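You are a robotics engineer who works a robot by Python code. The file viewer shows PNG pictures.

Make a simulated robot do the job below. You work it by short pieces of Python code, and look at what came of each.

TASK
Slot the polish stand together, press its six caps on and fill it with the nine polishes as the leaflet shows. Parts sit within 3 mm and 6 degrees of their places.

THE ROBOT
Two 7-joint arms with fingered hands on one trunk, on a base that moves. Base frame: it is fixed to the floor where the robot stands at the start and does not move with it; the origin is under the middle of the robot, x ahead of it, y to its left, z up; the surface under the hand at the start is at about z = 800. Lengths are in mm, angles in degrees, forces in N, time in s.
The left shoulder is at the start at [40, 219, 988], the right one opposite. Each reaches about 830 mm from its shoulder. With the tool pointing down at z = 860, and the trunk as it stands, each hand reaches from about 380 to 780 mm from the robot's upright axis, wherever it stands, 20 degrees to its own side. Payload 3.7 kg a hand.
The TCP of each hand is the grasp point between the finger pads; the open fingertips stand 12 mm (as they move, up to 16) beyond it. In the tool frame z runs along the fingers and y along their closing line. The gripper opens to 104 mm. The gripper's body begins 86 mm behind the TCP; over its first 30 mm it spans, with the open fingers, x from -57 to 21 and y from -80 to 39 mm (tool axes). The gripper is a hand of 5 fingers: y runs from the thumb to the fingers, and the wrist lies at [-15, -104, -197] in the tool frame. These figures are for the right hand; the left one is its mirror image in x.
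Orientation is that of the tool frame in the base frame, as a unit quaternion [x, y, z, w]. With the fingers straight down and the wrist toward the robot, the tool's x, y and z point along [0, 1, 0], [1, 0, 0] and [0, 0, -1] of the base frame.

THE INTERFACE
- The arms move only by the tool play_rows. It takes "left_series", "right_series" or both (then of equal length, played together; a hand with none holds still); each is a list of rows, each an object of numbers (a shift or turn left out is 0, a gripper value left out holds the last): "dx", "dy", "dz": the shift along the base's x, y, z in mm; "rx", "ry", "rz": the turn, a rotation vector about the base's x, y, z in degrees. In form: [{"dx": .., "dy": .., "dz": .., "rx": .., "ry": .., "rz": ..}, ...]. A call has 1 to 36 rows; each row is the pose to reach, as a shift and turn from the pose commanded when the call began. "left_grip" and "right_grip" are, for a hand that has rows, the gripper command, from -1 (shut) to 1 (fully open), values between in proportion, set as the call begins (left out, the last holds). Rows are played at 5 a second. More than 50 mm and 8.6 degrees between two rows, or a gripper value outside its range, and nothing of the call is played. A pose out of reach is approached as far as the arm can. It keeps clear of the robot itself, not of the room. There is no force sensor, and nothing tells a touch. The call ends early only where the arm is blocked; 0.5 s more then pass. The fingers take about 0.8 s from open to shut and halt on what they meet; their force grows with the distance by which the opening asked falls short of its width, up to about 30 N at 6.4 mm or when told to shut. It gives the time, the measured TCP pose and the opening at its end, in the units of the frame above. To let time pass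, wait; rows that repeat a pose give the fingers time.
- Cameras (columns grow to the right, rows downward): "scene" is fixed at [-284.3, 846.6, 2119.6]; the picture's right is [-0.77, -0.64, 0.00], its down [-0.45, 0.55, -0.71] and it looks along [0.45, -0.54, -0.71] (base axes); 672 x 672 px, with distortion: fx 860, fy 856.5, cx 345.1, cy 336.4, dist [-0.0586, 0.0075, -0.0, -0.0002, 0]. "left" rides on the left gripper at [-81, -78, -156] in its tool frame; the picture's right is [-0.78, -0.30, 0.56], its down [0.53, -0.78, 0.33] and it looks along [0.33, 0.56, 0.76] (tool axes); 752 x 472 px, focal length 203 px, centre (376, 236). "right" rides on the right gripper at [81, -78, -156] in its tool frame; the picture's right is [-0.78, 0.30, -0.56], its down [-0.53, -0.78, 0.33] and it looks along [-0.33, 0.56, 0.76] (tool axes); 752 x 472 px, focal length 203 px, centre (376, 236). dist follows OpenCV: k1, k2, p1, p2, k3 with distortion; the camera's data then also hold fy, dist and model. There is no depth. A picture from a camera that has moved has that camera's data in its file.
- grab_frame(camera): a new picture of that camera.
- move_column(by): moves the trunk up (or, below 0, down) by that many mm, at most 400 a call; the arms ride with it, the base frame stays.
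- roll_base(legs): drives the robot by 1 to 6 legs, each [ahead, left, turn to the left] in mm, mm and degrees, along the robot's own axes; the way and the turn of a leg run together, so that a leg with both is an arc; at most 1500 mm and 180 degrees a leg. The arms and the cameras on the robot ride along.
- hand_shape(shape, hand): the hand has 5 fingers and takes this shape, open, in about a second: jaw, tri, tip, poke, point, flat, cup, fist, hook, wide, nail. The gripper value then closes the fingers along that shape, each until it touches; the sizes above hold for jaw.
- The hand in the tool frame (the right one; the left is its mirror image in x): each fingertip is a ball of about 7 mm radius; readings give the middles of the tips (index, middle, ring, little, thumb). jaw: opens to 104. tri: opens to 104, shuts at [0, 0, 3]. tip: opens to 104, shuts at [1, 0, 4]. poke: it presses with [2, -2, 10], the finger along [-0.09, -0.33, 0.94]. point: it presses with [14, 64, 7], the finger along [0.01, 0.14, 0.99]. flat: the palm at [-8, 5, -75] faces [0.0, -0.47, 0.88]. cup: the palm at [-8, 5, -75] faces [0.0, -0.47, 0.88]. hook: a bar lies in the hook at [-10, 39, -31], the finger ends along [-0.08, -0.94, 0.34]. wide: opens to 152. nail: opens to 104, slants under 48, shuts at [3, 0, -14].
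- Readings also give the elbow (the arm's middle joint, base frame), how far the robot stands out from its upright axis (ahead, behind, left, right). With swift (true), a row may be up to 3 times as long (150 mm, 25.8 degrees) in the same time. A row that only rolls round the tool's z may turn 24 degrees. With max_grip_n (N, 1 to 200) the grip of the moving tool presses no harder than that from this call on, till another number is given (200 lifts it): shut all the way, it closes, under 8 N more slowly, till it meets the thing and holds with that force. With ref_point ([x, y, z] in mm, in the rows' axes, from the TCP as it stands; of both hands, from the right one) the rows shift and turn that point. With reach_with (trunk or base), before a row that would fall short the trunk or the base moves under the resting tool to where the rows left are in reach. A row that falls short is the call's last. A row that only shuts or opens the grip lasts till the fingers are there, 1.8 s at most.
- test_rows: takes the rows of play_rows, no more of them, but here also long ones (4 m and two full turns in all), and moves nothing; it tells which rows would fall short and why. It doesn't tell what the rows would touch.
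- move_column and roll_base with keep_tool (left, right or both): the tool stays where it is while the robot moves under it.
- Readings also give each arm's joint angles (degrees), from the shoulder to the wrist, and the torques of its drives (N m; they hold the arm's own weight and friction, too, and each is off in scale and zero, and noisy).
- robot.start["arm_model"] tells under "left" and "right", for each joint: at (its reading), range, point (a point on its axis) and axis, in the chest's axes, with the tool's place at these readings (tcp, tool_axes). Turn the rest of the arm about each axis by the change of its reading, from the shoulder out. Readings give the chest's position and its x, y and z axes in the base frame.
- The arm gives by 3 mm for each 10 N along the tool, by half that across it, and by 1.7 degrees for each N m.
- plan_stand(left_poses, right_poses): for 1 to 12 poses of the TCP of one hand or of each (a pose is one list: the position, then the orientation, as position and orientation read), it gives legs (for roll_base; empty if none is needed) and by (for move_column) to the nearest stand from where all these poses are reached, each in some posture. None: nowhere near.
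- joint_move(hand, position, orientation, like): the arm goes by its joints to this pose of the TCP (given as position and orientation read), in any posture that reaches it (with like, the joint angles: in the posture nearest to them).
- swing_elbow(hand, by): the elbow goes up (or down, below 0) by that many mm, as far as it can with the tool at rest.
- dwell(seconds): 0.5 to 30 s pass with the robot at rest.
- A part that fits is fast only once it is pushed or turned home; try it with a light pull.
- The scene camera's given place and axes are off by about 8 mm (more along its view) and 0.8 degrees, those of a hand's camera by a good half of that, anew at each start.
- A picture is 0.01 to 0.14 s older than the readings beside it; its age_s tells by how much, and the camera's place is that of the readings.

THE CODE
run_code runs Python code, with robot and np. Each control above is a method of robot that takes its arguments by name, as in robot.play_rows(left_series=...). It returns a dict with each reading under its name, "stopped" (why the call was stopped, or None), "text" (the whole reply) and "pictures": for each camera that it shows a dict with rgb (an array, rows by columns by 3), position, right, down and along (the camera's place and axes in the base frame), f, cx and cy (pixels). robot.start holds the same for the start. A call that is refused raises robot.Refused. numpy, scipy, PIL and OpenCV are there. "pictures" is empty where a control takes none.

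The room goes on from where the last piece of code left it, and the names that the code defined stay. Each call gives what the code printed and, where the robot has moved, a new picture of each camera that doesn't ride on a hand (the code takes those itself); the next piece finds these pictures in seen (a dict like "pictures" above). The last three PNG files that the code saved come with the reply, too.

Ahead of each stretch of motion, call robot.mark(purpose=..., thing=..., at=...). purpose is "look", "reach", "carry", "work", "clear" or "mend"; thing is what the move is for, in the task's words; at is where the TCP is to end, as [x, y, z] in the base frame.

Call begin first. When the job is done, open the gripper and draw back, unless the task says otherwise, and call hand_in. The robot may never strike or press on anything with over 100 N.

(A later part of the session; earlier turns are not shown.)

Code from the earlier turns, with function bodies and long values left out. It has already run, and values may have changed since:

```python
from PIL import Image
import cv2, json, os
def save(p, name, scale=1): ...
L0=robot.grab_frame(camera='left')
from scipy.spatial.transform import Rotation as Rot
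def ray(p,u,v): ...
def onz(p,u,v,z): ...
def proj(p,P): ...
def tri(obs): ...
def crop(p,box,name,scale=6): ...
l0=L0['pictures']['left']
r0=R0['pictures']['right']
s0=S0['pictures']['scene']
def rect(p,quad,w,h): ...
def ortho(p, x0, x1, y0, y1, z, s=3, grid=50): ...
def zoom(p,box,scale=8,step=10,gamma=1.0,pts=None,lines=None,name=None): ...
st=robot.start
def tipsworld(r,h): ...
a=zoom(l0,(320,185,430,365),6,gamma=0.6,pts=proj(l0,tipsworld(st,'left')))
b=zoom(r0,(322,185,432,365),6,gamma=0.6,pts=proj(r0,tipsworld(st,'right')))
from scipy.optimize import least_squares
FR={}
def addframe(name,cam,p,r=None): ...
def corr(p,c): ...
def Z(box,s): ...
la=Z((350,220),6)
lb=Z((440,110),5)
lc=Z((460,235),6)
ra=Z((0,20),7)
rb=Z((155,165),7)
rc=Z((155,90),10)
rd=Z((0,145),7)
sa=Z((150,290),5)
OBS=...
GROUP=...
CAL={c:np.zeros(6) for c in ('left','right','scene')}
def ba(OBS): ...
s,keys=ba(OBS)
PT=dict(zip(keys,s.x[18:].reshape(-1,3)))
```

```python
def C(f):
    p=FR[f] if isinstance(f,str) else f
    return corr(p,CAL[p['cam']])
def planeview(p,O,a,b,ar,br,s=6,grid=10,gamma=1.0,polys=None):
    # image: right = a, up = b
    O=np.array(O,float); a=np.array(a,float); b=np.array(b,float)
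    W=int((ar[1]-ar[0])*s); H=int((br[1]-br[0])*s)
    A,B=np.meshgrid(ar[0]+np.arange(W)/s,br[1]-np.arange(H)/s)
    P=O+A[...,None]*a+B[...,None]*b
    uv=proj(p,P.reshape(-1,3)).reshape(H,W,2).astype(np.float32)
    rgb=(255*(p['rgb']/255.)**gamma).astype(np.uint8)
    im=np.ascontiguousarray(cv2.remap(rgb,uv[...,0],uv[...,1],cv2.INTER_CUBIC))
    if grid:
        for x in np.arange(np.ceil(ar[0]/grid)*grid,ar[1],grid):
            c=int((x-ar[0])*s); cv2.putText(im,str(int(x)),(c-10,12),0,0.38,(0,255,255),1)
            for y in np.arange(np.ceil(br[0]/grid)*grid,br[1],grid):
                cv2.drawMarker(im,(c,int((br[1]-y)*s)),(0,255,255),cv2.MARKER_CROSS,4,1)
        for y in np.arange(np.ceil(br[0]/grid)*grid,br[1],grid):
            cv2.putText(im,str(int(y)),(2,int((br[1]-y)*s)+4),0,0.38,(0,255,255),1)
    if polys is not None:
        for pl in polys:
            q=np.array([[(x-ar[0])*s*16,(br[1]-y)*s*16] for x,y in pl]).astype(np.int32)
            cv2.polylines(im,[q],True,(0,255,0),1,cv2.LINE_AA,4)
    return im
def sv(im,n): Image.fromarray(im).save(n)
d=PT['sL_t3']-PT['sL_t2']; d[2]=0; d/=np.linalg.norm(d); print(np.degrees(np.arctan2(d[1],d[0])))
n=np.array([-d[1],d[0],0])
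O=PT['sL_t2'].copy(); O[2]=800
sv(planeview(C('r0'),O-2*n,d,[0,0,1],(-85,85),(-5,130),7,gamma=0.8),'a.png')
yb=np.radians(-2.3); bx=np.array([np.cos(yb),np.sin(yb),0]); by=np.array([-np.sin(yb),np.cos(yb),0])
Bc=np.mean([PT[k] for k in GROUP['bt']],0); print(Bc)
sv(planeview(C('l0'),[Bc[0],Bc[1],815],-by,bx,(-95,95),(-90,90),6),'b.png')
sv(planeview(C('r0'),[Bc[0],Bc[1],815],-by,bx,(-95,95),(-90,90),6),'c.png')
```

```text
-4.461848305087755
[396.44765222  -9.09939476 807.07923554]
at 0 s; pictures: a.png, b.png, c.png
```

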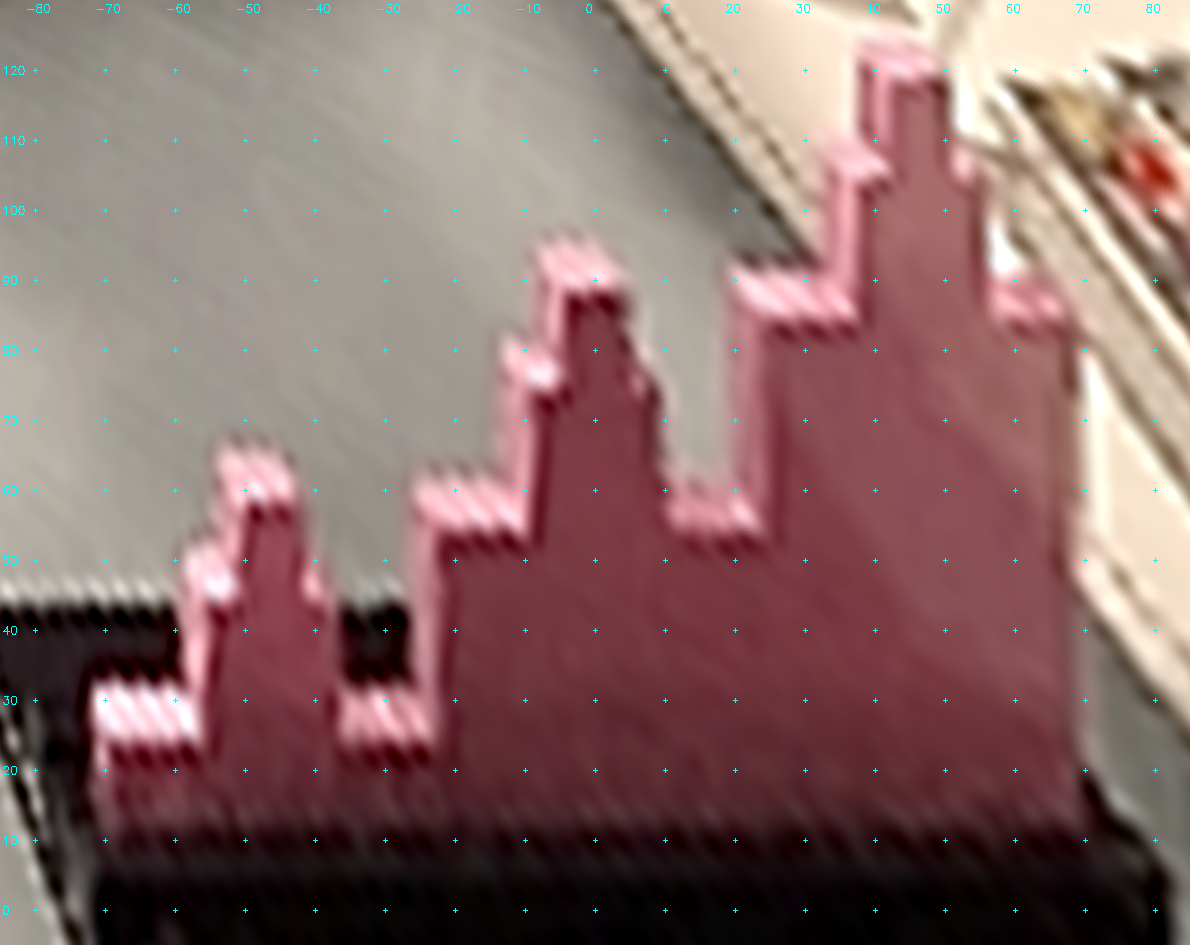

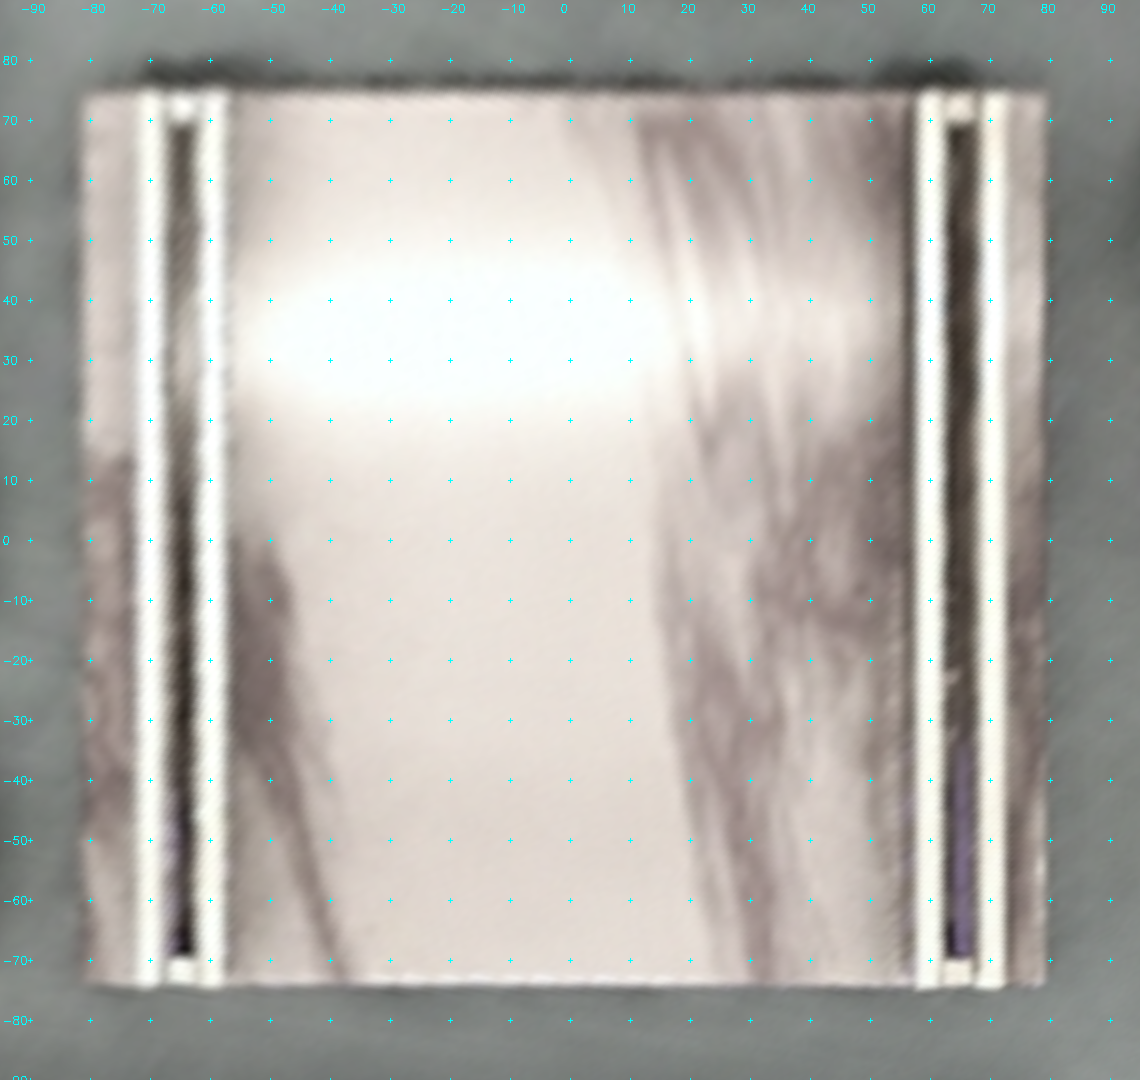

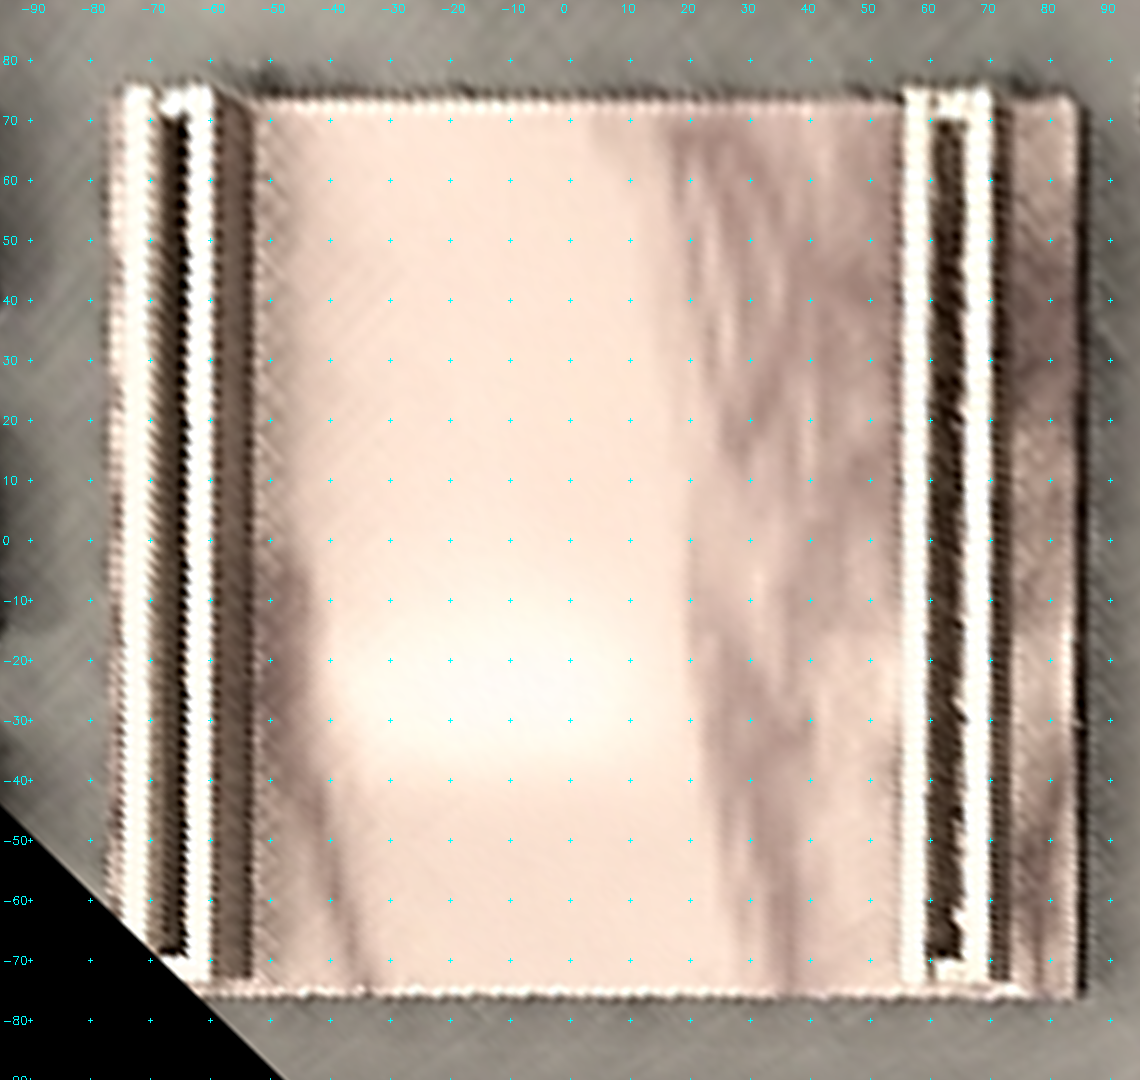

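```python
R_DOWN=Rot.from_matrix(np.array([[0,1,0],[1,0,0],[0,0,-1]]).T)
def ori(yaw=0,pitch=0,roll=0):
    # yaw about base z; pitch about base y (before yaw; negative = fingers point ahead); roll about base x (before yaw)
    return Rot.from_euler('z',yaw,degrees=True)*Rot.from_euler('y',pitch,degrees=True)*Rot.from_euler('x',roll,degrees=True)*R_DOWN
def P7(p,R): return [float(v) for v in p]+[float(v) for v in R.as_quat()]
LP=[P7((344,174,816),ori(0)),P7((620,174,816),ori(0)),P7((350,-7,832),ori(-2)),P7((442,-11,950),ori(-2)),P7((400,175,816),ori(-90)),P7((510,175,816),ori(-90)),P7((350,-7,853),ori(-92)),P7((442,-11,960),ori(-92))]
RP=[P7((607,-60,873),ori(86)),P7((611,-4,873),ori(86)),P7((611,-4,920),ori(86)),P7((430,-74,877),ori(88)),P7((430,54,877),ori(88)),P7((650,-210,810),ori(0)),P7((314,-234,855),ori(0)),P7((329,-141,855),ori(0)),P7((352,57,865),ori(0)),P7((442,26,1000),ori(0)),P7((352,30,930),ori(0))]
print(robot.plan_stand(left_poses=LP,right_poses=RP)['text'])
for q in LP: print('L',q[:3],robot.plan_stand(left_poses=[q])['text'].replace('\n',' '))
for q in RP: print('R',q[:3],robot.plan_stand(right_poses=[q])['text'].replace('\n',' '))
```

```text
legs: [[75.0, 0.0, 0.0], [0.0, 0.0, 15.0]]
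by: -200.0
L [344.0, 174.0, 816.0] legs: [] by: -100.0
L [620.0, 174.0, 816.0] legs: [] by: 0.0
L [350.0, -7.0, 832.0] legs: [] by: 0.0
L [442.0, -11.0, 950.0] legs: [] by: 0.0
L [400.0, 175.0, 816.0] legs: [] by: 0.0
L [510.0, 175.0, 816.0] legs: [] by: 0.0
L [350.0, -7.0, 853.0] legs: [] by: 0.0
L [442.0, -11.0, 960.0] legs: [] by: 0.0
R [607.0, -60.0, 873.0] legs: [[150.0, 0.0, 0.0]] by: 0.0
R [611.0, -4.0, 873.0] legs: [[150.0, 0.0, 0.0]] by: 0.0
R [611.0, -4.0, 920.0] legs: [[150.0, 0.0, 0.0]] by: 0.0
R [430.0, -74.0, 877.0] legs: [] by: 0.0
R [430.0, 54.0, 877.0] legs: [] by: 0.0
R [650.0, -210.0, 810.0] legs: [[75.0, 0.0, 0.0]] by: 0.0
R [314.0, -234.0, 855.0] legs: [] by: -100.0
R [329.0, -141.0, 855.0] legs: [] by: -100.0
R [352.0, 57.0, 865.0] legs: [] by: 0.0
R [442.0, 26.0, 1000.0] legs: [] by: 0.0
R [352.0, 30.0, 930.0] legs: [] by: 0.0
at 0 s; pictures: scene
```

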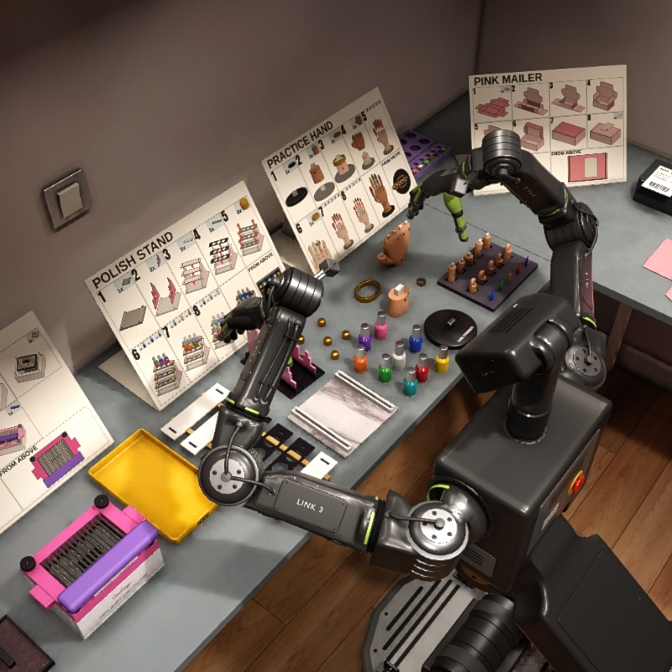

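```python
AM=robot.start['arm_model']
def rodr(a,t):
    K=np.array([[0,-a[2],a[1]],[a[2],0,-a[0]],[-a[1],a[0],0]]); return np.eye(3)+np.sin(t)*K+(1-np.cos(t))*K@K
def fk(h,q,chest=(1.3,-0.6,986.7)):
    m=AM[h]; Rm=np.eye(3); t=np.array(chest,float); pts=[];axs=[]
    for i in range(7):
        a=np.array(m['axis'][i]); a=a/np.linalg.norm(a); p=np.array(m['point'][i])
        pts.append(Rm@p+t); axs.append(Rm@a)
        Ri=rodr(a,np.radians(q[i]-m['at'][i])); t=t+Rm@(p-Ri@p); Rm=Rm@Ri
    return Rm@np.array(m['tcp'])+t, Rm@np.array(m['tool_axes']).T, np.array(pts), np.array(axs)
def ik(h,pos,R,q0,chest=(1.3,-0.6,986.7),it=60,center=0.0):
    rg=np.array(AM[h]['range']); q=np.array(q0,float); Rt=R.as_matrix(); pos=np.array(pos,float)
    for k in range(it):
        p,Rm,pts,axs=fk(h,q,chest)
        e=np.r_[pos-p,200*Rot.from_matrix(Rt@Rm.T).as_rotvec()]
        J=np.vstack([np.cross(axs,p-pts).T,200*axs.T])
        free=np.ones(7,bool)
        for _ in range(3):
            Jf=J*free; dq=Jf.T@np.linalg.solve(Jf@Jf.T+100*np.eye(6),e)
            if center:
                mid=rg.mean(1); hw=(rg[:,1]-rg[:,0])/2; u=(q-mid)/hw
                N=np.eye(7)-np.linalg.pinv(Jf)@Jf; dq=dq+free*(N@(-center*u**7*free))
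            bad=((q>=rg[:,1]-1e-6)&(dq>0))|((q<=rg[:,0]+1e-6)&(dq<0))
            if not bad.any(): break
            free&=~bad
        dq=np.degrees(dq); dq*=min(1,15/max(np.abs(dq).max(),1e-9)); q=np.clip(q+dq,rg[:,0],rg[:,1])
    p,Rm,pts,axs=fk(h,q,chest)
    err=np.linalg.norm(np.r_[pos-p,200*Rot.from_matrix(Rt@Rm.T).as_rotvec()])
    return q,err,np.minimum(q-rg[:,0],rg[:,1]-q).min(),pts[3]
for h in('left','right'):
    q=AM[h]['at']; p,Rm,pts,axs=fk(h,q); print(h,p.round(1),pts.round(0).tolist(),'wrist in tool',(Rm.T@(pts[5]-p)).round(1))
def rep(h,pos,R,dzs=(100,0,-100,-200),dx=0):
    out=[]
    for dz in dzs:
        q,err,mg,el=ik(h,pos,R,AM[h]['at'],(1.3+dx,-0.6,986.7+dz),center=0.3)
        out.append('%4d: e%5.1f m%4.0f el_z%5.0f'%(dz,err,mg,el[2]))
    return ' | '.join(out)
for q in LP: print('L',q[:3],rep('left',q[:3],Rot.from_quat(q[3:])))
for q in RP: print('R',q[:3],rep('right',q[:3],Rot.from_quat(q[3:])))
```

```text
left [ 481.8  106.6 1033.8] [[40.0, 151.0, 987.0], [40.0, 220.0, 987.0], [125.0, 261.0, 1001.0], [327.0, 344.0, 1045.0], [355.0, 277.0, 1108.0], [377.0, 122.0, 1231.0], [410.0, 122.0, 1187.0]] wrist in tool [  15.  -104.4 -197.3]
right [ 391.3 -295.4 1104.2] [[40.0, -150.0, 988.0], [40.0, -219.0, 988.0], [85.0, -300.0, 1010.0], [198.0, -479.0, 1078.0], [234.0, -435.0, 1155.0], [286.0, -310.0, 1301.0], [320.0, -310.0, 1258.0]] wrist in tool [ -15.  -104.5 -197.3]
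L [344.0, 174.0, 816.0]  100: e 10.2 m   0 el_z  978 |    0: e 16.6 m   0 el_z  930 | -100: e  0.0 m   2 el_z  992 | -200: e  0.0 m  16 el_z  936
L [620.0, 174.0, 816.0]  100: e  0.0 m  46 el_z  999 |    0: e  0.0 m  40 el_z  966 | -100: e  0.0 m  36 el_z  938 | -200: e  0.0 m  32 el_z  903
L [350.0, -7.0, 832.0]  100: e  0.0 m  15 el_z 1116 |    0: e  0.0 m  14 el_z 1126 | -100: e  0.0 m  21 el_z 1085 | -200: e  0.0 m  26 el_z 1018
L [442.0, -11.0, 950.0]  100: e  0.0 m  31 el_z 1193 |    0: e  0.0 m  32 el_z 1158 | -100: e  0.0 m  28 el_z 1100 | -200: e  0.0 m  21 el_z 1033
L [400.0, 175.0, 816.0]  100: e  0.0 m  35 el_z  981 |    0: e  0.0 m  33 el_z  929 | -100: e  0.0 m  30 el_z  888 | -200: e  0.0 m  23 el_z  851
L [510.0, 175.0, 816.0]  100: e  0.0 m  38 el_z  988 |    0: e  0.0 m  33 el_z  944 | -100: e  0.0 m  26 el_z  907 | -200: e  0.0 m  18 el_z  873
L [350.0, -7.0, 853.0]  100: e  0.0 m  27 el_z  984 |    0: e  0.0 m  28 el_z  955 | -100: e  0.0 m  35 el_z  925 | -200: e  0.0 m  30 el_z  889
L [442.0, -11.0, 960.0]  100: e  0.0 m  40 el_z 1062 |    0: e  0.0 m  34 el_z 1030 | -100: e  0.0 m  26 el_z  997 | -200: e  0.0 m  15 el_z  965
R [607.0, -60.0, 873.0]  100: e 38.6 m   0 el_z 1158 |    0: e187.2 m   0 el_z 1133 | -100: e178.9 m   0 el_z  941 | -200: e202.6 m   0 el_z  795
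R [611.0, -4.0, 873.0]  100: e140.8 m   0 el_z 1201 |    0: e156.2 m   0 el_z 1128 | -100: e173.9 m   0 el_z  923 | -200: e201.5 m   0 el_z  803
R [611.0, -4.0, 920.0]  100: e150.4 m   0 el_z 1241 |    0: e168.2 m   0 el_z 1099 | -100: e186.9 m   0 el_z  951 | -200: e202.8 m   0 el_z  827
R [430.0, -74.0, 877.0]  100: e 57.3 m   0 el_z 1261 |    0: e 79.1 m   0 el_z  979 | -100: e107.0 m   0 el_z  771 | -200: e 68.1 m   0 el_z  805
R [430.0, 54.0, 877.0]  100: e 68.7 m   0 el_z 1202 |    0: e 69.9 m   0 el_z  968 | -100: e 78.7 m   0 el_z  860 | -200: e 94.6 m   0 el_z  812
R [650.0, -210.0, 810.0]  100: e  0.0 m  44 el_z 1074 |    0: e  0.0 m  38 el_z 1019 | -100: e  0.0 m  32 el_z  964 | -200: e  0.0 m  23 el_z  909
R [314.0, -234.0, 855.0]  100: e 37.7 m   0 el_z 1069 |    0: e 29.2 m   0 el_z 1006 | -100: e  0.0 m   2 el_z  961 | -200: e  0.0 m  13 el_z  913
R [329.0, -141.0, 855.0]  100: e 21.8 m   0 el_z 1047 |    0: e 15.0 m   0 el_z 1026 | -100: e  0.0 m   6 el_z 1038 | -200: e  0.0 m  19 el_z  974
R [352.0, 57.0, 865.0]  100: e  0.0 m  23 el_z 1192 |    0: e  0.0 m  24 el_z 1166 | -100: e  0.0 m  31 el_z 1110 | -200: e  0.0 m  24 el_z 1039
R [442.0, 26.0, 1000.0]  100: e  0.0 m  35 el_z 1244 |    0: e  0.0 m  31 el_z 1190 | -100: e  0.0 m  25 el_z 1125 | -200: e  0.0 m  17 el_z 1051
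R [352.0, 30.0, 930.0]  100: e  0.0 m  18 el_z 1244 |    0: e  0.0 m  24 el_z 1194 | -100: e  0.0 m  27 el_z 1127 | -200: e  0.0 m  19 el_z 1053
at 0 s; pictures: none, as the robot has not moved
```

```python
def rep2(h,pos,R,q0,dzs=(0,-80,-130,-180)):
    out=[]
    for dz in dzs:
        q,err,mg,el=ik(h,pos,R,q0,(1.3,-0.6,986.7+dz),center=0.3)
        out.append('%4d: e%4.0f m%3.0f el%s'%(dz,err,mg,el.round(0).astype(int).tolist()))
    return ' | '.join(out)
qL=AM['left']['at']; qRA=AM['right']['at']; qRB=[116,58,-56,103,90,-114,44]
for pos,yaw in [((607,-60,873),-94.5),((607,-60,910),-94.5),((611,-4,873),-94.5),((430,-74,877),-92),((430,54,877),-92),((430,54,930),-92),((344,174,816),0),((344,174,900),0),((620,174,816),0),((350,-7,832),-2),((400,175,816),-90),((510,175,816),-90),((350,-7,853),-92),((442,-11,913),-92)]:
    print('L',pos,yaw,rep2('left',pos,ori(yaw),qL))
for nm,q0 in(('A',qRA),('B',qRB)):
  for pos in [(650,-210,810),(314,-234,855),(329,-141,855),(352,57,865),(352,-44,895),(442,26,1000)]:
    for yaw in (-90,-45,0,30,90):
        print(nm,pos,yaw,rep2('right',pos,ori(yaw),q0,(0,-130)))
```

```text
20]
L (607, -60, 910) -94.5    0: e  13 m  0 el[334, 119, 1055] |  -80: e  29 m 14 el[339, 155, 992] | -130: e  43 m 14 el[332, 156, 965] | -180: e  52 m  4 el[312, 138, 951]
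L (611, -4, 873) -94.5    0: e   0 m  6 el[349, 157, 1030] |  -80: e  13 m  0 el[336, 147, 998] | -130: e  25 m 19 el[344, 190, 946] | -180: e  40 m 14 el[334, 184, 923]
L (430, -74, 877) -92    0: e   0 m 39 el[350, 289, 979] |  -80: e   0 m 36 el[349, 278, 954] | -130: e   0 m 33 el[344, 268, 938] | -180: e   0 m 28 el[335, 253, 921]
L (430, 54, 877) -92    0: e   0 m 37 el[306, 392, 970] |  -80: e   0 m 32 el[311, 381, 943] | -130: e   0 m 28 el[311, 371, 926] | -180: e   0 m 24 el[309, 356, 909]
L (430, 54, 930) -92    0: e   0 m 34 el[310, 386, 1005] |  -80: e   0 m 28 el[311, 370, 978] | -130: e   0 m 24 el[308, 355, 961] | -180: e   0 m 19 el[302, 335, 944]
L (344, 174, 816) 0    0: e  17 m  0 el[236, 463, 930] |  -80: e   0 m  0 el[197, 479, 1002] | -130: e   0 m  6 el[186, 475, 977] | -180: e   0 m 13 el[178, 469, 948]
L (344, 174, 900) 0    0: e   0 m  0 el[196, 479, 1084] |  -80: e   0 m 10 el[181, 471, 1041] | -130: e   0 m 18 el[174, 462, 1012] | -180: e   0 m 17 el[169, 450, 984]
L (620, 174, 816) 0    0: e   0 m 40 el[307, 390, 966] |  -80: e   0 m 37 el[309, 385, 943] | -130: e   0 m 35 el[307, 377, 928] | -180: e   0 m 33 el[303, 364, 911]
L (350, -7, 832) -2    0: e   0 m 14 el[320, 279, 1126] |  -80: e   0 m 19 el[284, 295, 1097] | -130: e   0 m 24 el[265, 302, 1066] | -180: e   0 m 27 el[248, 305, 1032]
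L (400, 175, 816) -90    0: e   0 m 33 el[216, 478, 929] |  -80: e   0 m 31 el[230, 474, 896] | -130: e   0 m 28 el[237, 468, 877] | -180: e   0 m 24 el[242, 459, 858]
L (510, 175, 816) -90    0: e   0 m 33 el[279, 424, 944] |  -80: e   0 m 28 el[287, 420, 914] | -130: e   0 m 24 el[290, 412, 897] | -180: e   0 m 20 el[292, 399, 880]
L (350, -7, 853) -92    0: e   0 m 28 el[318, 370, 955] |  -80: e   0 m 33 el[323, 361, 931] | -130: e   0 m 35 el[323, 353, 914] | -180: e   0 m 31 el[320, 342, 896]
L (442, -11, 913) -92    0: e   0 m 37 el[336, 334, 998] |  -80: e   0 m 31 el[335, 319, 972] | -130: e   0 m 27 el[330, 305, 956] | -180: e   0 m 22 el[321, 286, 939]
A (650, -210, 810) -90    0: e   0 m 14 el[356, -198, 1011] | -130: e  11 m  6 el[344, -190, 945]
A (650, -210, 810) -45    0: e   0 m 33 el[335, -326, 1038] | -130: e   0 m 26 el[322, -307, 975]
A (650, -210, 810) 0    0: e   0 m 38 el[305, -392, 1019] | -130: e   0 m 29 el[301, -376, 947]
A (650, -210, 810) 30    0: e  20 m  0 el[293, -407, 1032] | -130: e  30 m  0 el[288, -402, 935]
A (650, -210, 810) 90    0: e 151 m  0 el[278, -391, 1108] | -130: e 178 m  0 el[237, -393, 1036]
A (314, -234, 855) -90    0: e   0 m 11 el[236, -392, 1168] | -130: e   0 m  3 el[165, -387, 1097]
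A (314, -234, 855) -45    0: e  15 m  0 el[235, -459, 1062] | -130: e   0 m  8 el[149, -453, 1043]
A (314, -234, 855) 0    0: e  29 m  0 el[138, -521, 1006] | -130: e   0 m  7 el[129, -511, 946]
A (314, -234, 855) 30    0: e   7 m  0 el[72, -535, 993] | -130: e   0 m 12 el[123, -523, 896]
A (314, -234, 855) 90    0: e  93 m  0 el[233, -432, 853] | -130: e  63 m  0 el[264, -437, 797]
A (329, -141, 855) -90    0: e   0 m 18 el[274, -293, 1190] | -130: e   0 m  7 el[198, -297, 1122]
A (329, -141, 855) -45    0: e   0 m  6 el[259, -340, 1183] | -130: e   0 m 14 el[191, -363, 1097]
A (329, -141, 855) 0    0: e  15 m  0 el[265, -440, 1026] | -130: e   0 m 10 el[193, -446, 1019]
A (329, -141, 855) 30    0: e   8 m  0 el[209, -488, 992] | -130: e   0 m 12 el[195, -479, 956]
A (329, -141, 855) 90    0: e  63 m  0 el[277, -368, 838] | -130: e  33 m  0 el[313, -369, 796]
A (352, 57, 865) -90    0: e   0 m  6 el[283, -109, 1162] | -130: e   0 m  1 el[220, -106, 1094]
A (352, 57, 865) -45    0: e   0 m 13 el[278, -146, 1186] | -130: e   0 m 16 el[218, -164, 1115]
A (352, 57, 865) 0    0: e   0 m 24 el[303, -227, 1166] | -130: e   0 m 29 el[255, -250, 1089]
A (352, 57, 865) 30    0: e   0 m 19 el[324, -293, 1111] | -130: e   0 m 31 el[285, -301, 1043]
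A (352, 57, 865) 90    0: e  33 m  0 el[329, -349, 1014] | -130: e  30 m  0 el[353, -211, 801]
A (352, -44, 895) -90    0: e   0 m 15 el[267, -200, 1209] | -130: e   0 m  3 el[198, -195, 1132]
A (352, -44, 895) -45    0: e   0 m 23 el[261, -248, 1214] | -130: e   0 m 14 el[201, -264, 1128]
A (352, -44, 895) 0    0: e   0 m 11 el[275, -343, 1162] | -130: e   0 m 26 el[228, -352, 1077]
A (352, -44, 895) 30    0: e   0 m 10 el[277, -403, 1092] | -130: e   0 m 25 el[249, -393, 1022]
A (352, -44, 895) 90    0: e  62 m  0 el[299, -331, 842] | -130: e  21 m  0 el[351, -283, 833]
A (442, 26, 1000) -90    0: e   0 m  0 el[245, -100, 1200] | -130: e  35 m  0 el[179, -84, 1110]
A (442, 26, 1000) -45    0: e   0 m 17 el[249, -182, 1224] | -130: e   0 m  7 el[207, -150, 1119]
A (442, 26, 1000) 0    0: e   0 m 31 el[278, -276, 1190] | -130: e   0 m 23 el[239, -249, 1104]
A (442, 26, 1000) 30    0: e   0 m 39 el[299, -321, 1142] | -130: e   0 m 29 el[272, -286, 1064]
A (442, 26, 1000) 90    0: e 119 m  0 el[338, -321, 948] | -130: e  96 m  0 el[347, -272, 918]
B (650, -210, 810) -90    0: e   0 m 12 el[357, -199, 1006] | -130: e  11 m  4 el[345, -189, 941]
B (650, -210, 810) -45    0: e   0 m 28 el[336, -330, 1016] | -130: e   0 m 24 el[325, -309, 966]
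B (650, -210, 810) 0    0: e   0 m 46 el[307, -391, 968] | -130: e   0 m 38 el[310, -376, 919]
B (650, -210, 810) 30    0: e   0 m 51 el[304, -394, 955] | -130: e   0 m 40 el[313, -376, 900]
B (650, -210, 810) 90    0: e  16 m  3 el[355, -261, 1002] | -130: e  31 m  0 el[345, -254, 941]
B (314, -234, 855) -90    0: e   0 m  4 el[223, -373, 1197] | -130: e   0 m  6 el[155, -380, 1106]
B (314, -234, 855) -45    0: e  14 m  0 el[235, -459, 1060] | -130: e   0 m  8 el[148, -453, 1044]
B (314, -234, 855) 0    0: e  29 m  0 el[139, -520, 1004] | -130: e   0 m  7 el[129, -511, 946]
B (314, -234, 855) 30    0: e   7 m  0 el[72, -535, 993] | -130: e   0 m 12 el[117, -524, 902]
B (314, -234, 855) 90    0: e   0 m 19 el[118, -527, 975] | -130: e   0 m 22 el[160, -512, 886]
B (329, -141, 855) -90    0: e   0 m  5 el[233, -248, 1239] | -130: e   0 m 11 el[181, -285, 1134]
B (329, -141, 855) -45    0: e   0 m  6 el[257, -339, 1186] | -130: e   0 m 14 el[189, -362, 1099]
B (329, -141, 855) 0    0: e  15 m  0 el[267, -439, 1021] | -130: e   0 m 10 el[194, -446, 1018]
B (329, -141, 855) 30    0: e   8 m  0 el[209, -488, 991] | -130: e   0 m 12 el[193, -479, 958]
B (329, -141, 855) 90    0: e   0 m 18 el[207, -488, 960] | -130: e   0 m 29 el[234, -468, 895]
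B (352, 57, 865) -90    0: e   0 m  3 el[261, -96, 1181] | -130: e   0 m  1 el[217, -104, 1096]
B (352, 57, 865) -45    0: e   0 m 13 el[272, -143, 1192] | -130: e   0 m 15 el[220, -165, 1114]
B (352, 57, 865) 0    0: e   0 m 24 el[308, -229, 1158] | -130: e   0 m 28 el[259, -250, 1086]
B (352, 57, 865) 30    0: e   0 m 19 el[330, -294, 1094] | -130: e   0 m 31 el[289, -300, 1038]
B (352, 57, 865) 90    0: e   0 m 32 el[339, -328, 981] | -130: e   0 m 37 el[335, -309, 934]
B (352, -44, 895) -90    0: e   0 m  9 el[238, -177, 1233] | -130: e   0 m  4 el[193, -192, 1135]
B (352, -44, 895) -45    0: e   0 m 25 el[255, -244, 1221] | -130: e   0 m 14 el[202, -265, 1127]
B (352, -44, 895) 0    0: e   0 m 11 el[278, -344, 1158] | -130: e   0 m 25 el[231, -352, 1075]
B (352, -44, 895) 30    0: e   0 m 10 el[281, -402, 1083] | -130: e   0 m 25 el[250, -393, 1021]
B (352, -44, 895) 90    0: e   0 m 26 el[292, -412, 987] | -130: e   0 m 31 el[298, -387, 936]
B (442, 26, 1000) -90    0: e   0 m  0 el[245, -100, 1200] | -130: e  35 m  0 el[179, -84, 1110]
B (442, 26, 1000) -45    0: e   0 m 16 el[252, -184, 1222] | -130: e   0 m  6 el[212, -152, 1117]
B (442, 26, 1000) 0    0: e   0 m 30 el[282, -277, 1186] | -130: e   0 m 22 el[243, -249, 1100]
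B (442, 26, 1000) 30    0: e   0 m 38 el[303, -320, 1134] | -130: e   0 m 29 el[271, -286, 1065]
B (442, 26, 1000) 90    0: e   0 m 32 el[336, -308, 1060] | -130: e   0 m 20 el[313, -258, 1016]
at 0 s; pictures: none, as the robot has not moved
```

```python
def lean(yaw,l,hd=0):
    # hand with given yaw, then leaned so the fingers point ahead (along heading hd) by l degrees
    ax=np.array([-np.sin(np.radians(hd)),np.cos(np.radians(hd)),0])
    return Rot.from_rotvec(-np.radians(l)*ax)*ori(yaw)
for l in (15,25):
  for pos,yaw in [((585,-59,850),-94.5),((585,-59,900),-94.5),((590,-3,850),-94.5),((405,-74,855),-92),((405,54,855),-92),((405,54,930),-92)]:
    print('L',l,pos,yaw,rep2('left',pos,lean(yaw,l,yaw+90),qL,(0,-110,-150)))
def camof(h,pos,R):
    p0=FR['l0' if h=='left' else 'r0']; R0=Rot.from_quat(p0['quat'])
    q={k:p0[k] for k in('f','cx','cy','cam')}
    q['position']=np.array(pos)+R.apply(R0.inv().apply(p0['position']-p0['tcp']))
    for k in('right','down','along'): q[k]=R.apply(R0.inv().apply(p0[k]))
    return q
def viewinfo(q,pts):
    out=[]
    for P in pts:
        P=np.array(P,float); uv=proj(q,P); J=np.stack([proj(q,P+e)-uv for e in np.eye(3)],1)
        out.append('%s uv%s px/mm%s'%(P.astype(int).tolist(),uv.round(0).astype(int).tolist(),np.linalg.norm(J,axis=0).round(2).tolist()))
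    return '\n   '.join(out)
KP=[(326,-70,817),(467,-76,817),(326,58,817),(467,52,817),(442,53,925),(442,-75,925),(350,57,865),(620,-60,920),(510,0,825)]
for pos,R in [((400,-250,910),ori(20)),((430,-250,930),lean(20,20,20)),((400,-250,920),ori(25,0,20))]:
    q=camof('right',pos,R); print(pos,q['position'].round(0),rep2('right',pos,R,qRA,(0,-110)),'\n  ',viewinfo(q,KP))
```

```text
L 15 (585, -59, 850) -94.5    0: e   0 m 31 el[356, 247, 966] | -110: e   0 m 28 el[353, 226, 930] | -150: e   0 m 25 el[347, 210, 918]
L 15 (585, -59, 900) -94.5    0: e   0 m 30 el[357, 241, 999] | -110: e   0 m 24 el[345, 205, 966] | -150: e   0 m 18 el[332, 176, 956]
L 15 (590, -3, 850) -94.5    0: e   0 m 39 el[349, 288, 960] | -110: e   0 m 34 el[351, 269, 924] | -150: e   0 m 31 el[347, 254, 912]
L 15 (405, -74, 855) -92    0: e   0 m 35 el[343, 312, 968] | -110: e   0 m 41 el[340, 302, 940] | -150: e   0 m 40 el[335, 296, 927]
L 15 (405, 54, 855) -92    0: e   0 m 25 el[283, 421, 949] | -110: e   0 m 33 el[292, 409, 916] | -150: e   0 m 36 el[292, 401, 903]
L 15 (405, 54, 930) -92    0: e   0 m 29 el[291, 414, 1002] | -110: e   0 m 33 el[291, 393, 966] | -150: e   0 m 30 el[288, 382, 952]
L 25 (585, -59, 850) -94.5    0: e   0 m 36 el[351, 274, 953] | -110: e   0 m 33 el[353, 257, 914] | -150: e   0 m 31 el[350, 246, 902]
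L 25 (585, -59, 900) -94.5    0: e   0 m 35 el[354, 268, 984] | -110: e   0 m 31 el[349, 243, 949] | -150: e   0 m 28 el[342, 227, 937]
L 25 (590, -3, 850) -94.5    0: e   0 m 44 el[341, 314, 946] | -110: e   0 m 40 el[347, 298, 906] | -150: e   0 m 38 el[345, 287, 894]
L 25 (405, -74, 855) -92    0: e   0 m 28 el[342, 318, 970] | -110: e   0 m 35 el[337, 310, 945] | -150: e   0 m 40 el[331, 305, 932]
L 25 (405, 54, 855) -92    0: e   0 m 17 el[274, 431, 945] | -110: e   0 m 25 el[285, 419, 912] | -150: e   0 m 30 el[284, 413, 900]
L 25 (405, 54, 930) -92    0: e   0 m 22 el[283, 424, 998] | -110: e   0 m 35 el[283, 406, 963] | -150: e   0 m 35 el[280, 396, 949]
(400, -250, 910) [ 298. -200. 1067.]    0: e   0 m 16 el[139, -520, 1011] | -110: e   0 m 24 el[160, -503, 955] 
   [326, -70, 817] uv[159, 202] px/mm[1.37, 1.15, 0.56]
   [467, -76, 817] uv[286, 161] px/mm[0.63, 0.76, 0.47]
   [326, 58, 817] uv[48, 86] px/mm[1.81, 1.37, 1.29]
   [467, 52, 817] uv[220, 82] px/mm[0.78, 0.85, 0.69]
   [442, 53, 925] uv[185, -35] px/mm[1.42, 1.43, 1.64]
   [442, -75, 925] uv[289, 96] px/mm[0.9, 1.2, 0.98]
   [350, 57, 865] uv[56, 29] px/mm[2.02, 1.58, 1.68]
   [620, -60, 920] uv[380, 78] px/mm[0.36, 0.72, 0.74]
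   [510, 0, 825] uv[276, 106] px/mm[0.6, 0.75, 0.58]
(430, -250, 930) [ 282. -217. 1051.]    0: e   0 m 10 el[94, -532, 995] | -110: e   0 m 22 el[136, -519, 918] 
   [326, -70, 817] uv[68, 253] px/mm[2.24, 1.38, 0.74]
   [467, -76, 817] uv[243, 207] px/mm[0.7, 0.76, 0.53]
   [326, 58, 817] uv[-67, 128] px/mm[3.01, 1.49, 1.38]
   [467, 52, 817] uv[172, 138] px/mm[0.91, 0.79, 0.64]
   [442, 53, 925] uv[151, 40] px/mm[1.45, 1.14, 1.16]
   [442, -75, 925] uv[250, 141] px/mm[0.91, 1.07, 0.91]
   [350, 57, 865] uv[-26, 73] px/mm[2.9, 1.54, 1.54]
   [620, -60, 920] uv[333, 137] px/mm[0.31, 0.59, 0.57]
   [510, 0, 825] uv[233, 159] px/mm[0.63, 0.69, 0.55]
(400, -250, 920) [ 319. -262. 1096.]    0: e   0 m 15 el[127, -524, 972] | -110: e   0 m 19 el[169, -508, 906] 
   [326, -70, 817] uv[224, 239] px/mm[0.89, 0.66, 0.46]
   [467, -76, 817] uv[313, 196] px/mm[0.55, 0.54, 0.39]
   [326, 58, 817] uv[174, 178] px/mm[0.85, 0.56, 0.64]
   [467, 52, 817] uv[268, 150] px/mm[0.55, 0.47, 0.48]
   [442, 53, 925] uv[234, 86] px/mm[0.79, 0.6, 0.89]
   [442, -75, 925] uv[296, 144] px/mm[0.77, 0.73, 0.74]
   [350, 57, 865] uv[175, 145] px/mm[0.92, 0.6, 0.79]
   [620, -60, 920] uv[382, 110] px/mm[0.4, 0.54, 0.62]
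   [510, 0, 825] uv[306, 156] px/mm[0.49, 0.48, 0.45]
at 0 s; pictures: none, as the robot has not moved
```

```python
from scipy.spatial.transform import Slerp
ST={'r':robot.start}
def pose(h): r=ST['r']; return np.array(r[h+'_position'],float),Rot.from_quat(r[h+'_orientation'])
def upd(r,hs=('left','right'),quiet=False):
    ST['r']=r
    if r['stopped']: print('STOPPED:',r['stopped'])
    if not quiet:
        for h in hs:
            p,R=pose(h); e=(R*R_DOWN.inv()).as_euler('xyz',degrees=True)
            print(h,'t',r['time_s'],'p',p,'rpy',e.round(1),'w',r[h+'_width'],'q',r[h+'_joint angles'],'el',r[h+'_elbow'])
    return r
def snap(name,cams=('left','right')):
    for c in cams:
        p=robot.grab_frame(camera=c)['pictures'][c]; addframe(c[0]+name,c,p,ST['r'])
def mkpath(p0,R0,wps,vdef=40,acc=14,rnd=25,wdef=7.0):
    # wps: (pos,R[,max mm per row]); returns list of (pos,R), one per row
    P=[np.array(p0,float)]+[np.array(w[0],float) for w in wps]; Rs=[R0]
    for w in wps: Rs.append(w[1] if w[1] is not None else Rs[-1])
    V=[w[2] if len(w)>2 else vdef for w in wps]
    k=vdef/wdef
    Ls=[max(np.linalg.norm(P[i+1]-P[i]),k*np.degrees((Rs[i+1]*Rs[i].inv()).magnitude()),1e-6) for i in range(len(wps))]
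    S=np.r_[0,np.cumsum(Ls)]; P=np.array(P); sl=Slerp(S,Rot.concatenate(Rs))
    s=np.linspace(0,S[-1],600); lin=lambda s:np.stack([np.interp(s,S,P[:,j]) for j in range(3)],-1)
    pts=lin(s)
    for i in range(1,len(S)-1):
        r=min(rnd,Ls[i-1]*.45,Ls[i]*.45); m=np.abs(s-S[i])<r; t=((s[m]-S[i]+r)/(2*r))[:,None]
        pts[m]=(1-t)**2*lin(S[i]-r)+2*t*(1-t)*P[i]+t**2*lin(S[i]+r)
    v=np.array(V,float)[np.clip(np.searchsorted(S,s,side='right')-1,0,len(V)-1)]; ds=s[1]-s[0]
    v[0]=min(v[0],acc*.6); v[-1]=min(v[-1],acc*.3)
    for i in range(1,len(s)): v[i]=min(v[i],np.sqrt(v[i-1]**2+2*acc*ds))
    for i in range(len(s)-2,-1,-1): v[i]=min(v[i],np.sqrt(v[i+1]**2+2*acc*ds))
    T=np.r_[0,np.cumsum(ds/((v[1:]+v[:-1])/2))]; n=max(1,int(np.ceil(T[-1]-1e-6)))
    si=np.interp(np.arange(1,n+1)*T[-1]/n,T,s); si[-1]=S[-1]
    return [(np.array([np.interp(x,s,pts[:,j]) for j in range(3)]),sl(min(x,S[-1]))) for x in si]
def torows(p0,R0,path):
    rows=[]
    for p,R in path:
        d=p-p0; rv=np.degrees((R*R0.inv()).as_rotvec())
        rows.append(dict(dx=float(d[0]),dy=float(d[1]),dz=float(d[2]),rx=float(rv[0]),ry=float(rv[1]),rz=float(rv[2])))
    return rows
def go(left=None,right=None,lg=None,rg=None,test=False,force=None,quiet=False,**kw):
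    a={}; ser={}
    for h,w in(('left',left),('right',right)):
        if w is not None:
            p0,R0=pose(h); ser[h]=torows(p0,R0,mkpath(p0,R0,w,**kw))
    n=max(len(s) for s in ser.values())
    for h in ser: a[h+'_series']=ser[h]+[ser[h][-1]]*(n-len(ser[h]))
    if test:
        print(n,'rows:',robot.test_rows(**a)['text']); return
    if lg is not None: a['left_grip']=lg
    if rg is not None: a['right_grip']=rg
    if force is not None: a['max_grip_n']=force
    return upd(robot.play_rows(**a),tuple(ser),quiet)
def gv(w): return float(np.clip(w/104*2-1,-1,1))
def grip(h,val,force=None,n=1):
    a={h+'_series':[{'dx':0.0}]*n,h+'_grip':val}
    if force is not None: a['max_grip_n']=force
    r=upd(robot.play_rows(**a),(h,)); print('  tips',r[h+'_fingertips']); return r
robot.mark(purpose='reach',thing='side of the polish stand',at=[585,-59,850])
upd(robot.move_column(by=-130))
r=upd(robot.hand_shape(shape='tri',hand='left')); print(r['text'])
snap('1',('left','right','scene'))
save(FR['l1'],'a.png',2); save(FR['r1'],'b.png',2)
```

```text
left t 2.1 p [482.7 106.  904.7] rpy [0.2 0.  0. ] w 103.5 q [99.3, 25.8, -53.3, 98.8, 66.7, -115.3, 59.5] el [331.3, 344.2, 917.4]
right t 2.1 p [ 391.  -296.2  973.9] rpy [0.1 0.1 0. ] w 103.5 q [116.5, 58.1, -56.5, 103.4, -89.8, 115.1, -136.2] el [198.4, -480.8, 949.6]
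left t 3.0 p [483.1 104.5 903. ] rpy [0.2 0.  0. ] w 101.9 q [99.2, 25.8, -53.3, 98.9, 66.7, -115.3, 59.6] el [327.1, 345.7, 917.1]
right t 3.0 p [ 391.5 -296.8  973. ] rpy [0.1 0.1 0. ] w 103.5 q [116.4, 58.1, -56.5, 103.4, -89.8, 115.1, -136.3] el [195.8, -478.8, 951.3]
time_s: 3.0
left_position: [483.1, 104.5, 903.0]
left_orientation: [0.707, 0.707, 0.001, -0.001]
left_width: 101.9
left_shape: tri
left_fingertips: [[-9.1, 57.4, 3.0], [9.0, 58.7, 3.3], [25.2, -6.7, -52.6], [36.7, -8.9, -57.6], [-0.2, -59.0, 2.6]]
left_joint angles: [99.2, 25.8, -53.3, 98.9, 66.7, -115.3, 59.6]
left_joint torques: [13.07, 0.87, 5.05, -1.6, -0.89, 0.45, 0.23]
left_elbow: [327.1, 345.7, 917.1]
right_position: [391.5, -296.8, 973.0]
right_orientation: [0.707, 0.707, 0.0, -0.001]
right_width: 103.5
right_shape: jaw
right_fingertips: [[5.9, 57.8, 3.0], [-10.6, 59.3, 3.0], [-27.4, 58.9, 0.0], [-42.9, 56.8, -18.8], [0.9, -59.1, 1.7]]
right_joint angles: [116.4, 58.1, -56.5, 103.4, -89.8, 115.1, -136.3]
right_joint torques: [9.37, -4.0, 4.19, -2.58, -0.35, -0.54, 0.1]
right_elbow: [195.8, -478.8, 951.3]
trunk travel left (down, up): [-95.0, 376.0]
robot x, y, heading: [4.2, -1.8, -0.1]
stands out: [559.0, 463.0, 417.0, 557.0]
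chest position: [2.2, -1.0, 857.5]
chest axes: [[1.0, 0.0, -0.0009], [0.0, 1.0, 0.0009], [0.0009, -0.0009, 1.0]]
at 3 s; pictures: scene, a.png, b.png
```

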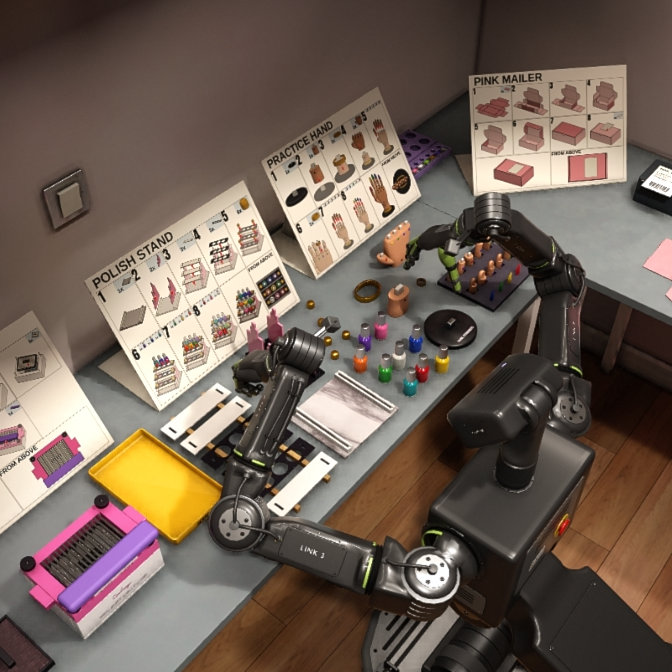

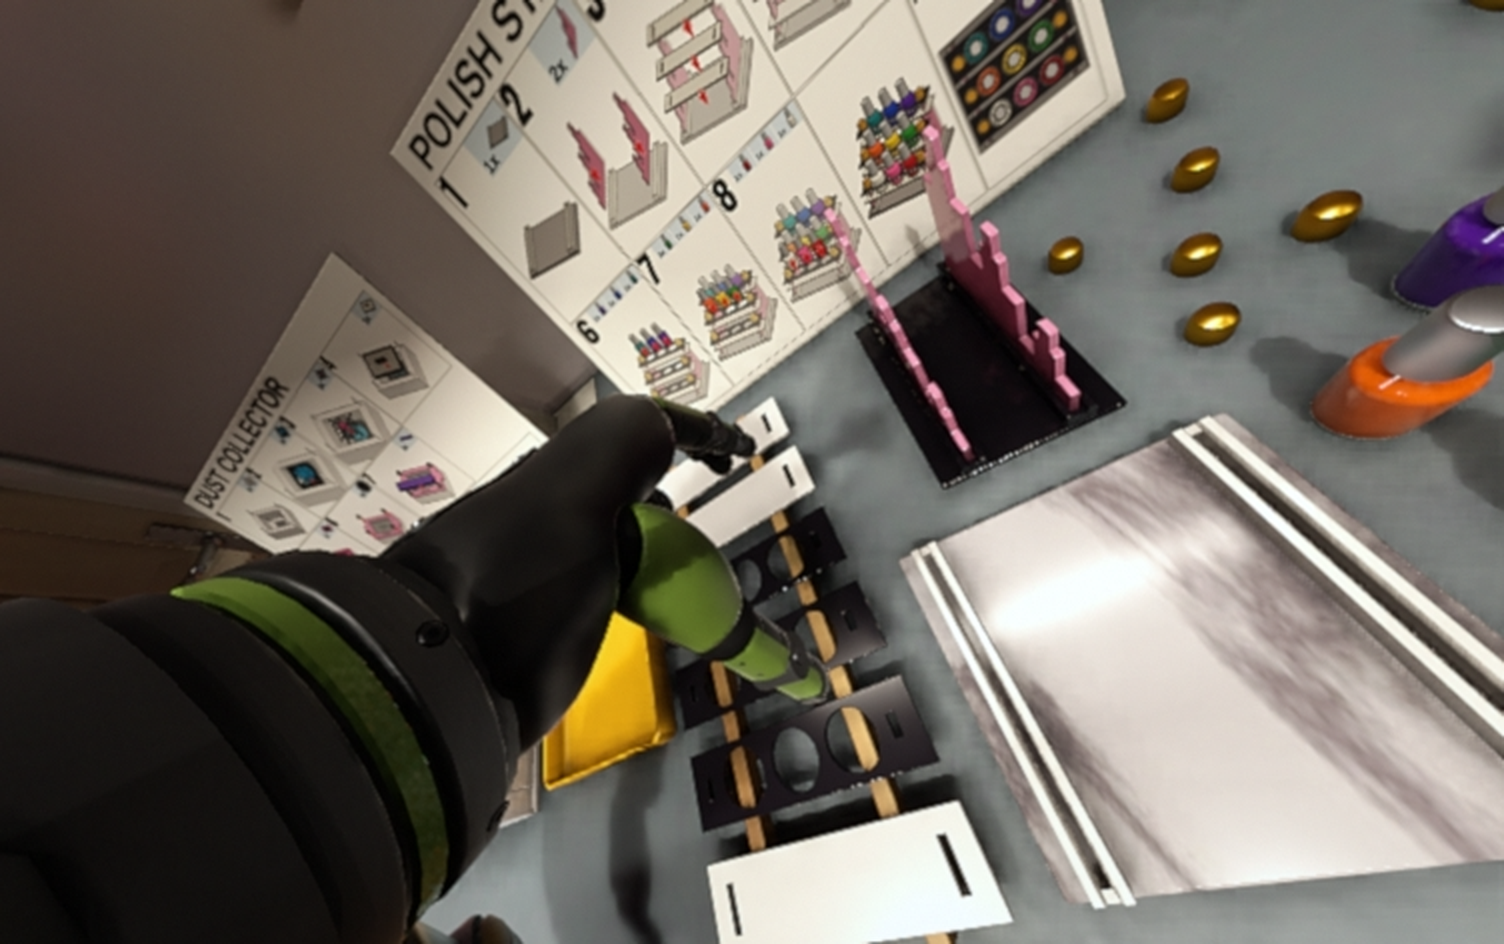

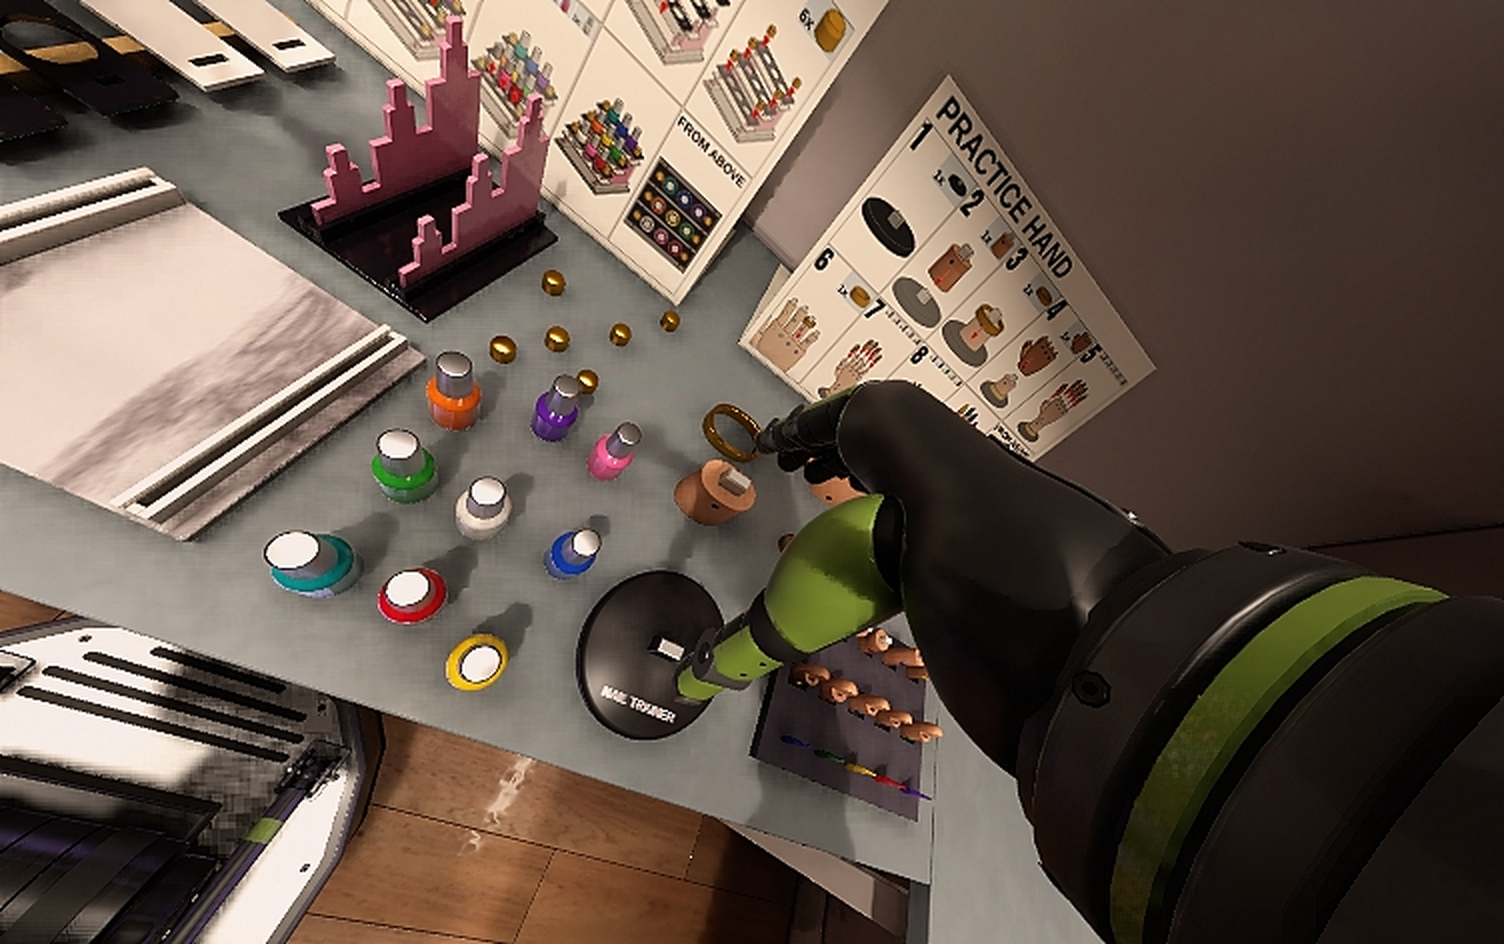

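```python
zoom(FR['r1'],(130,0,290,170),8,name='a.png',gamma=0.7)
zoom(FR['l1'],(400,40,630,290),5,name='b.png',gamma=0.7)
zoom(FR['r1'],(0,70,220,280),6,name='c.png',gamma=1.3)
```

```text
at 3 s; pictures: a.png, b.png, c.png
```

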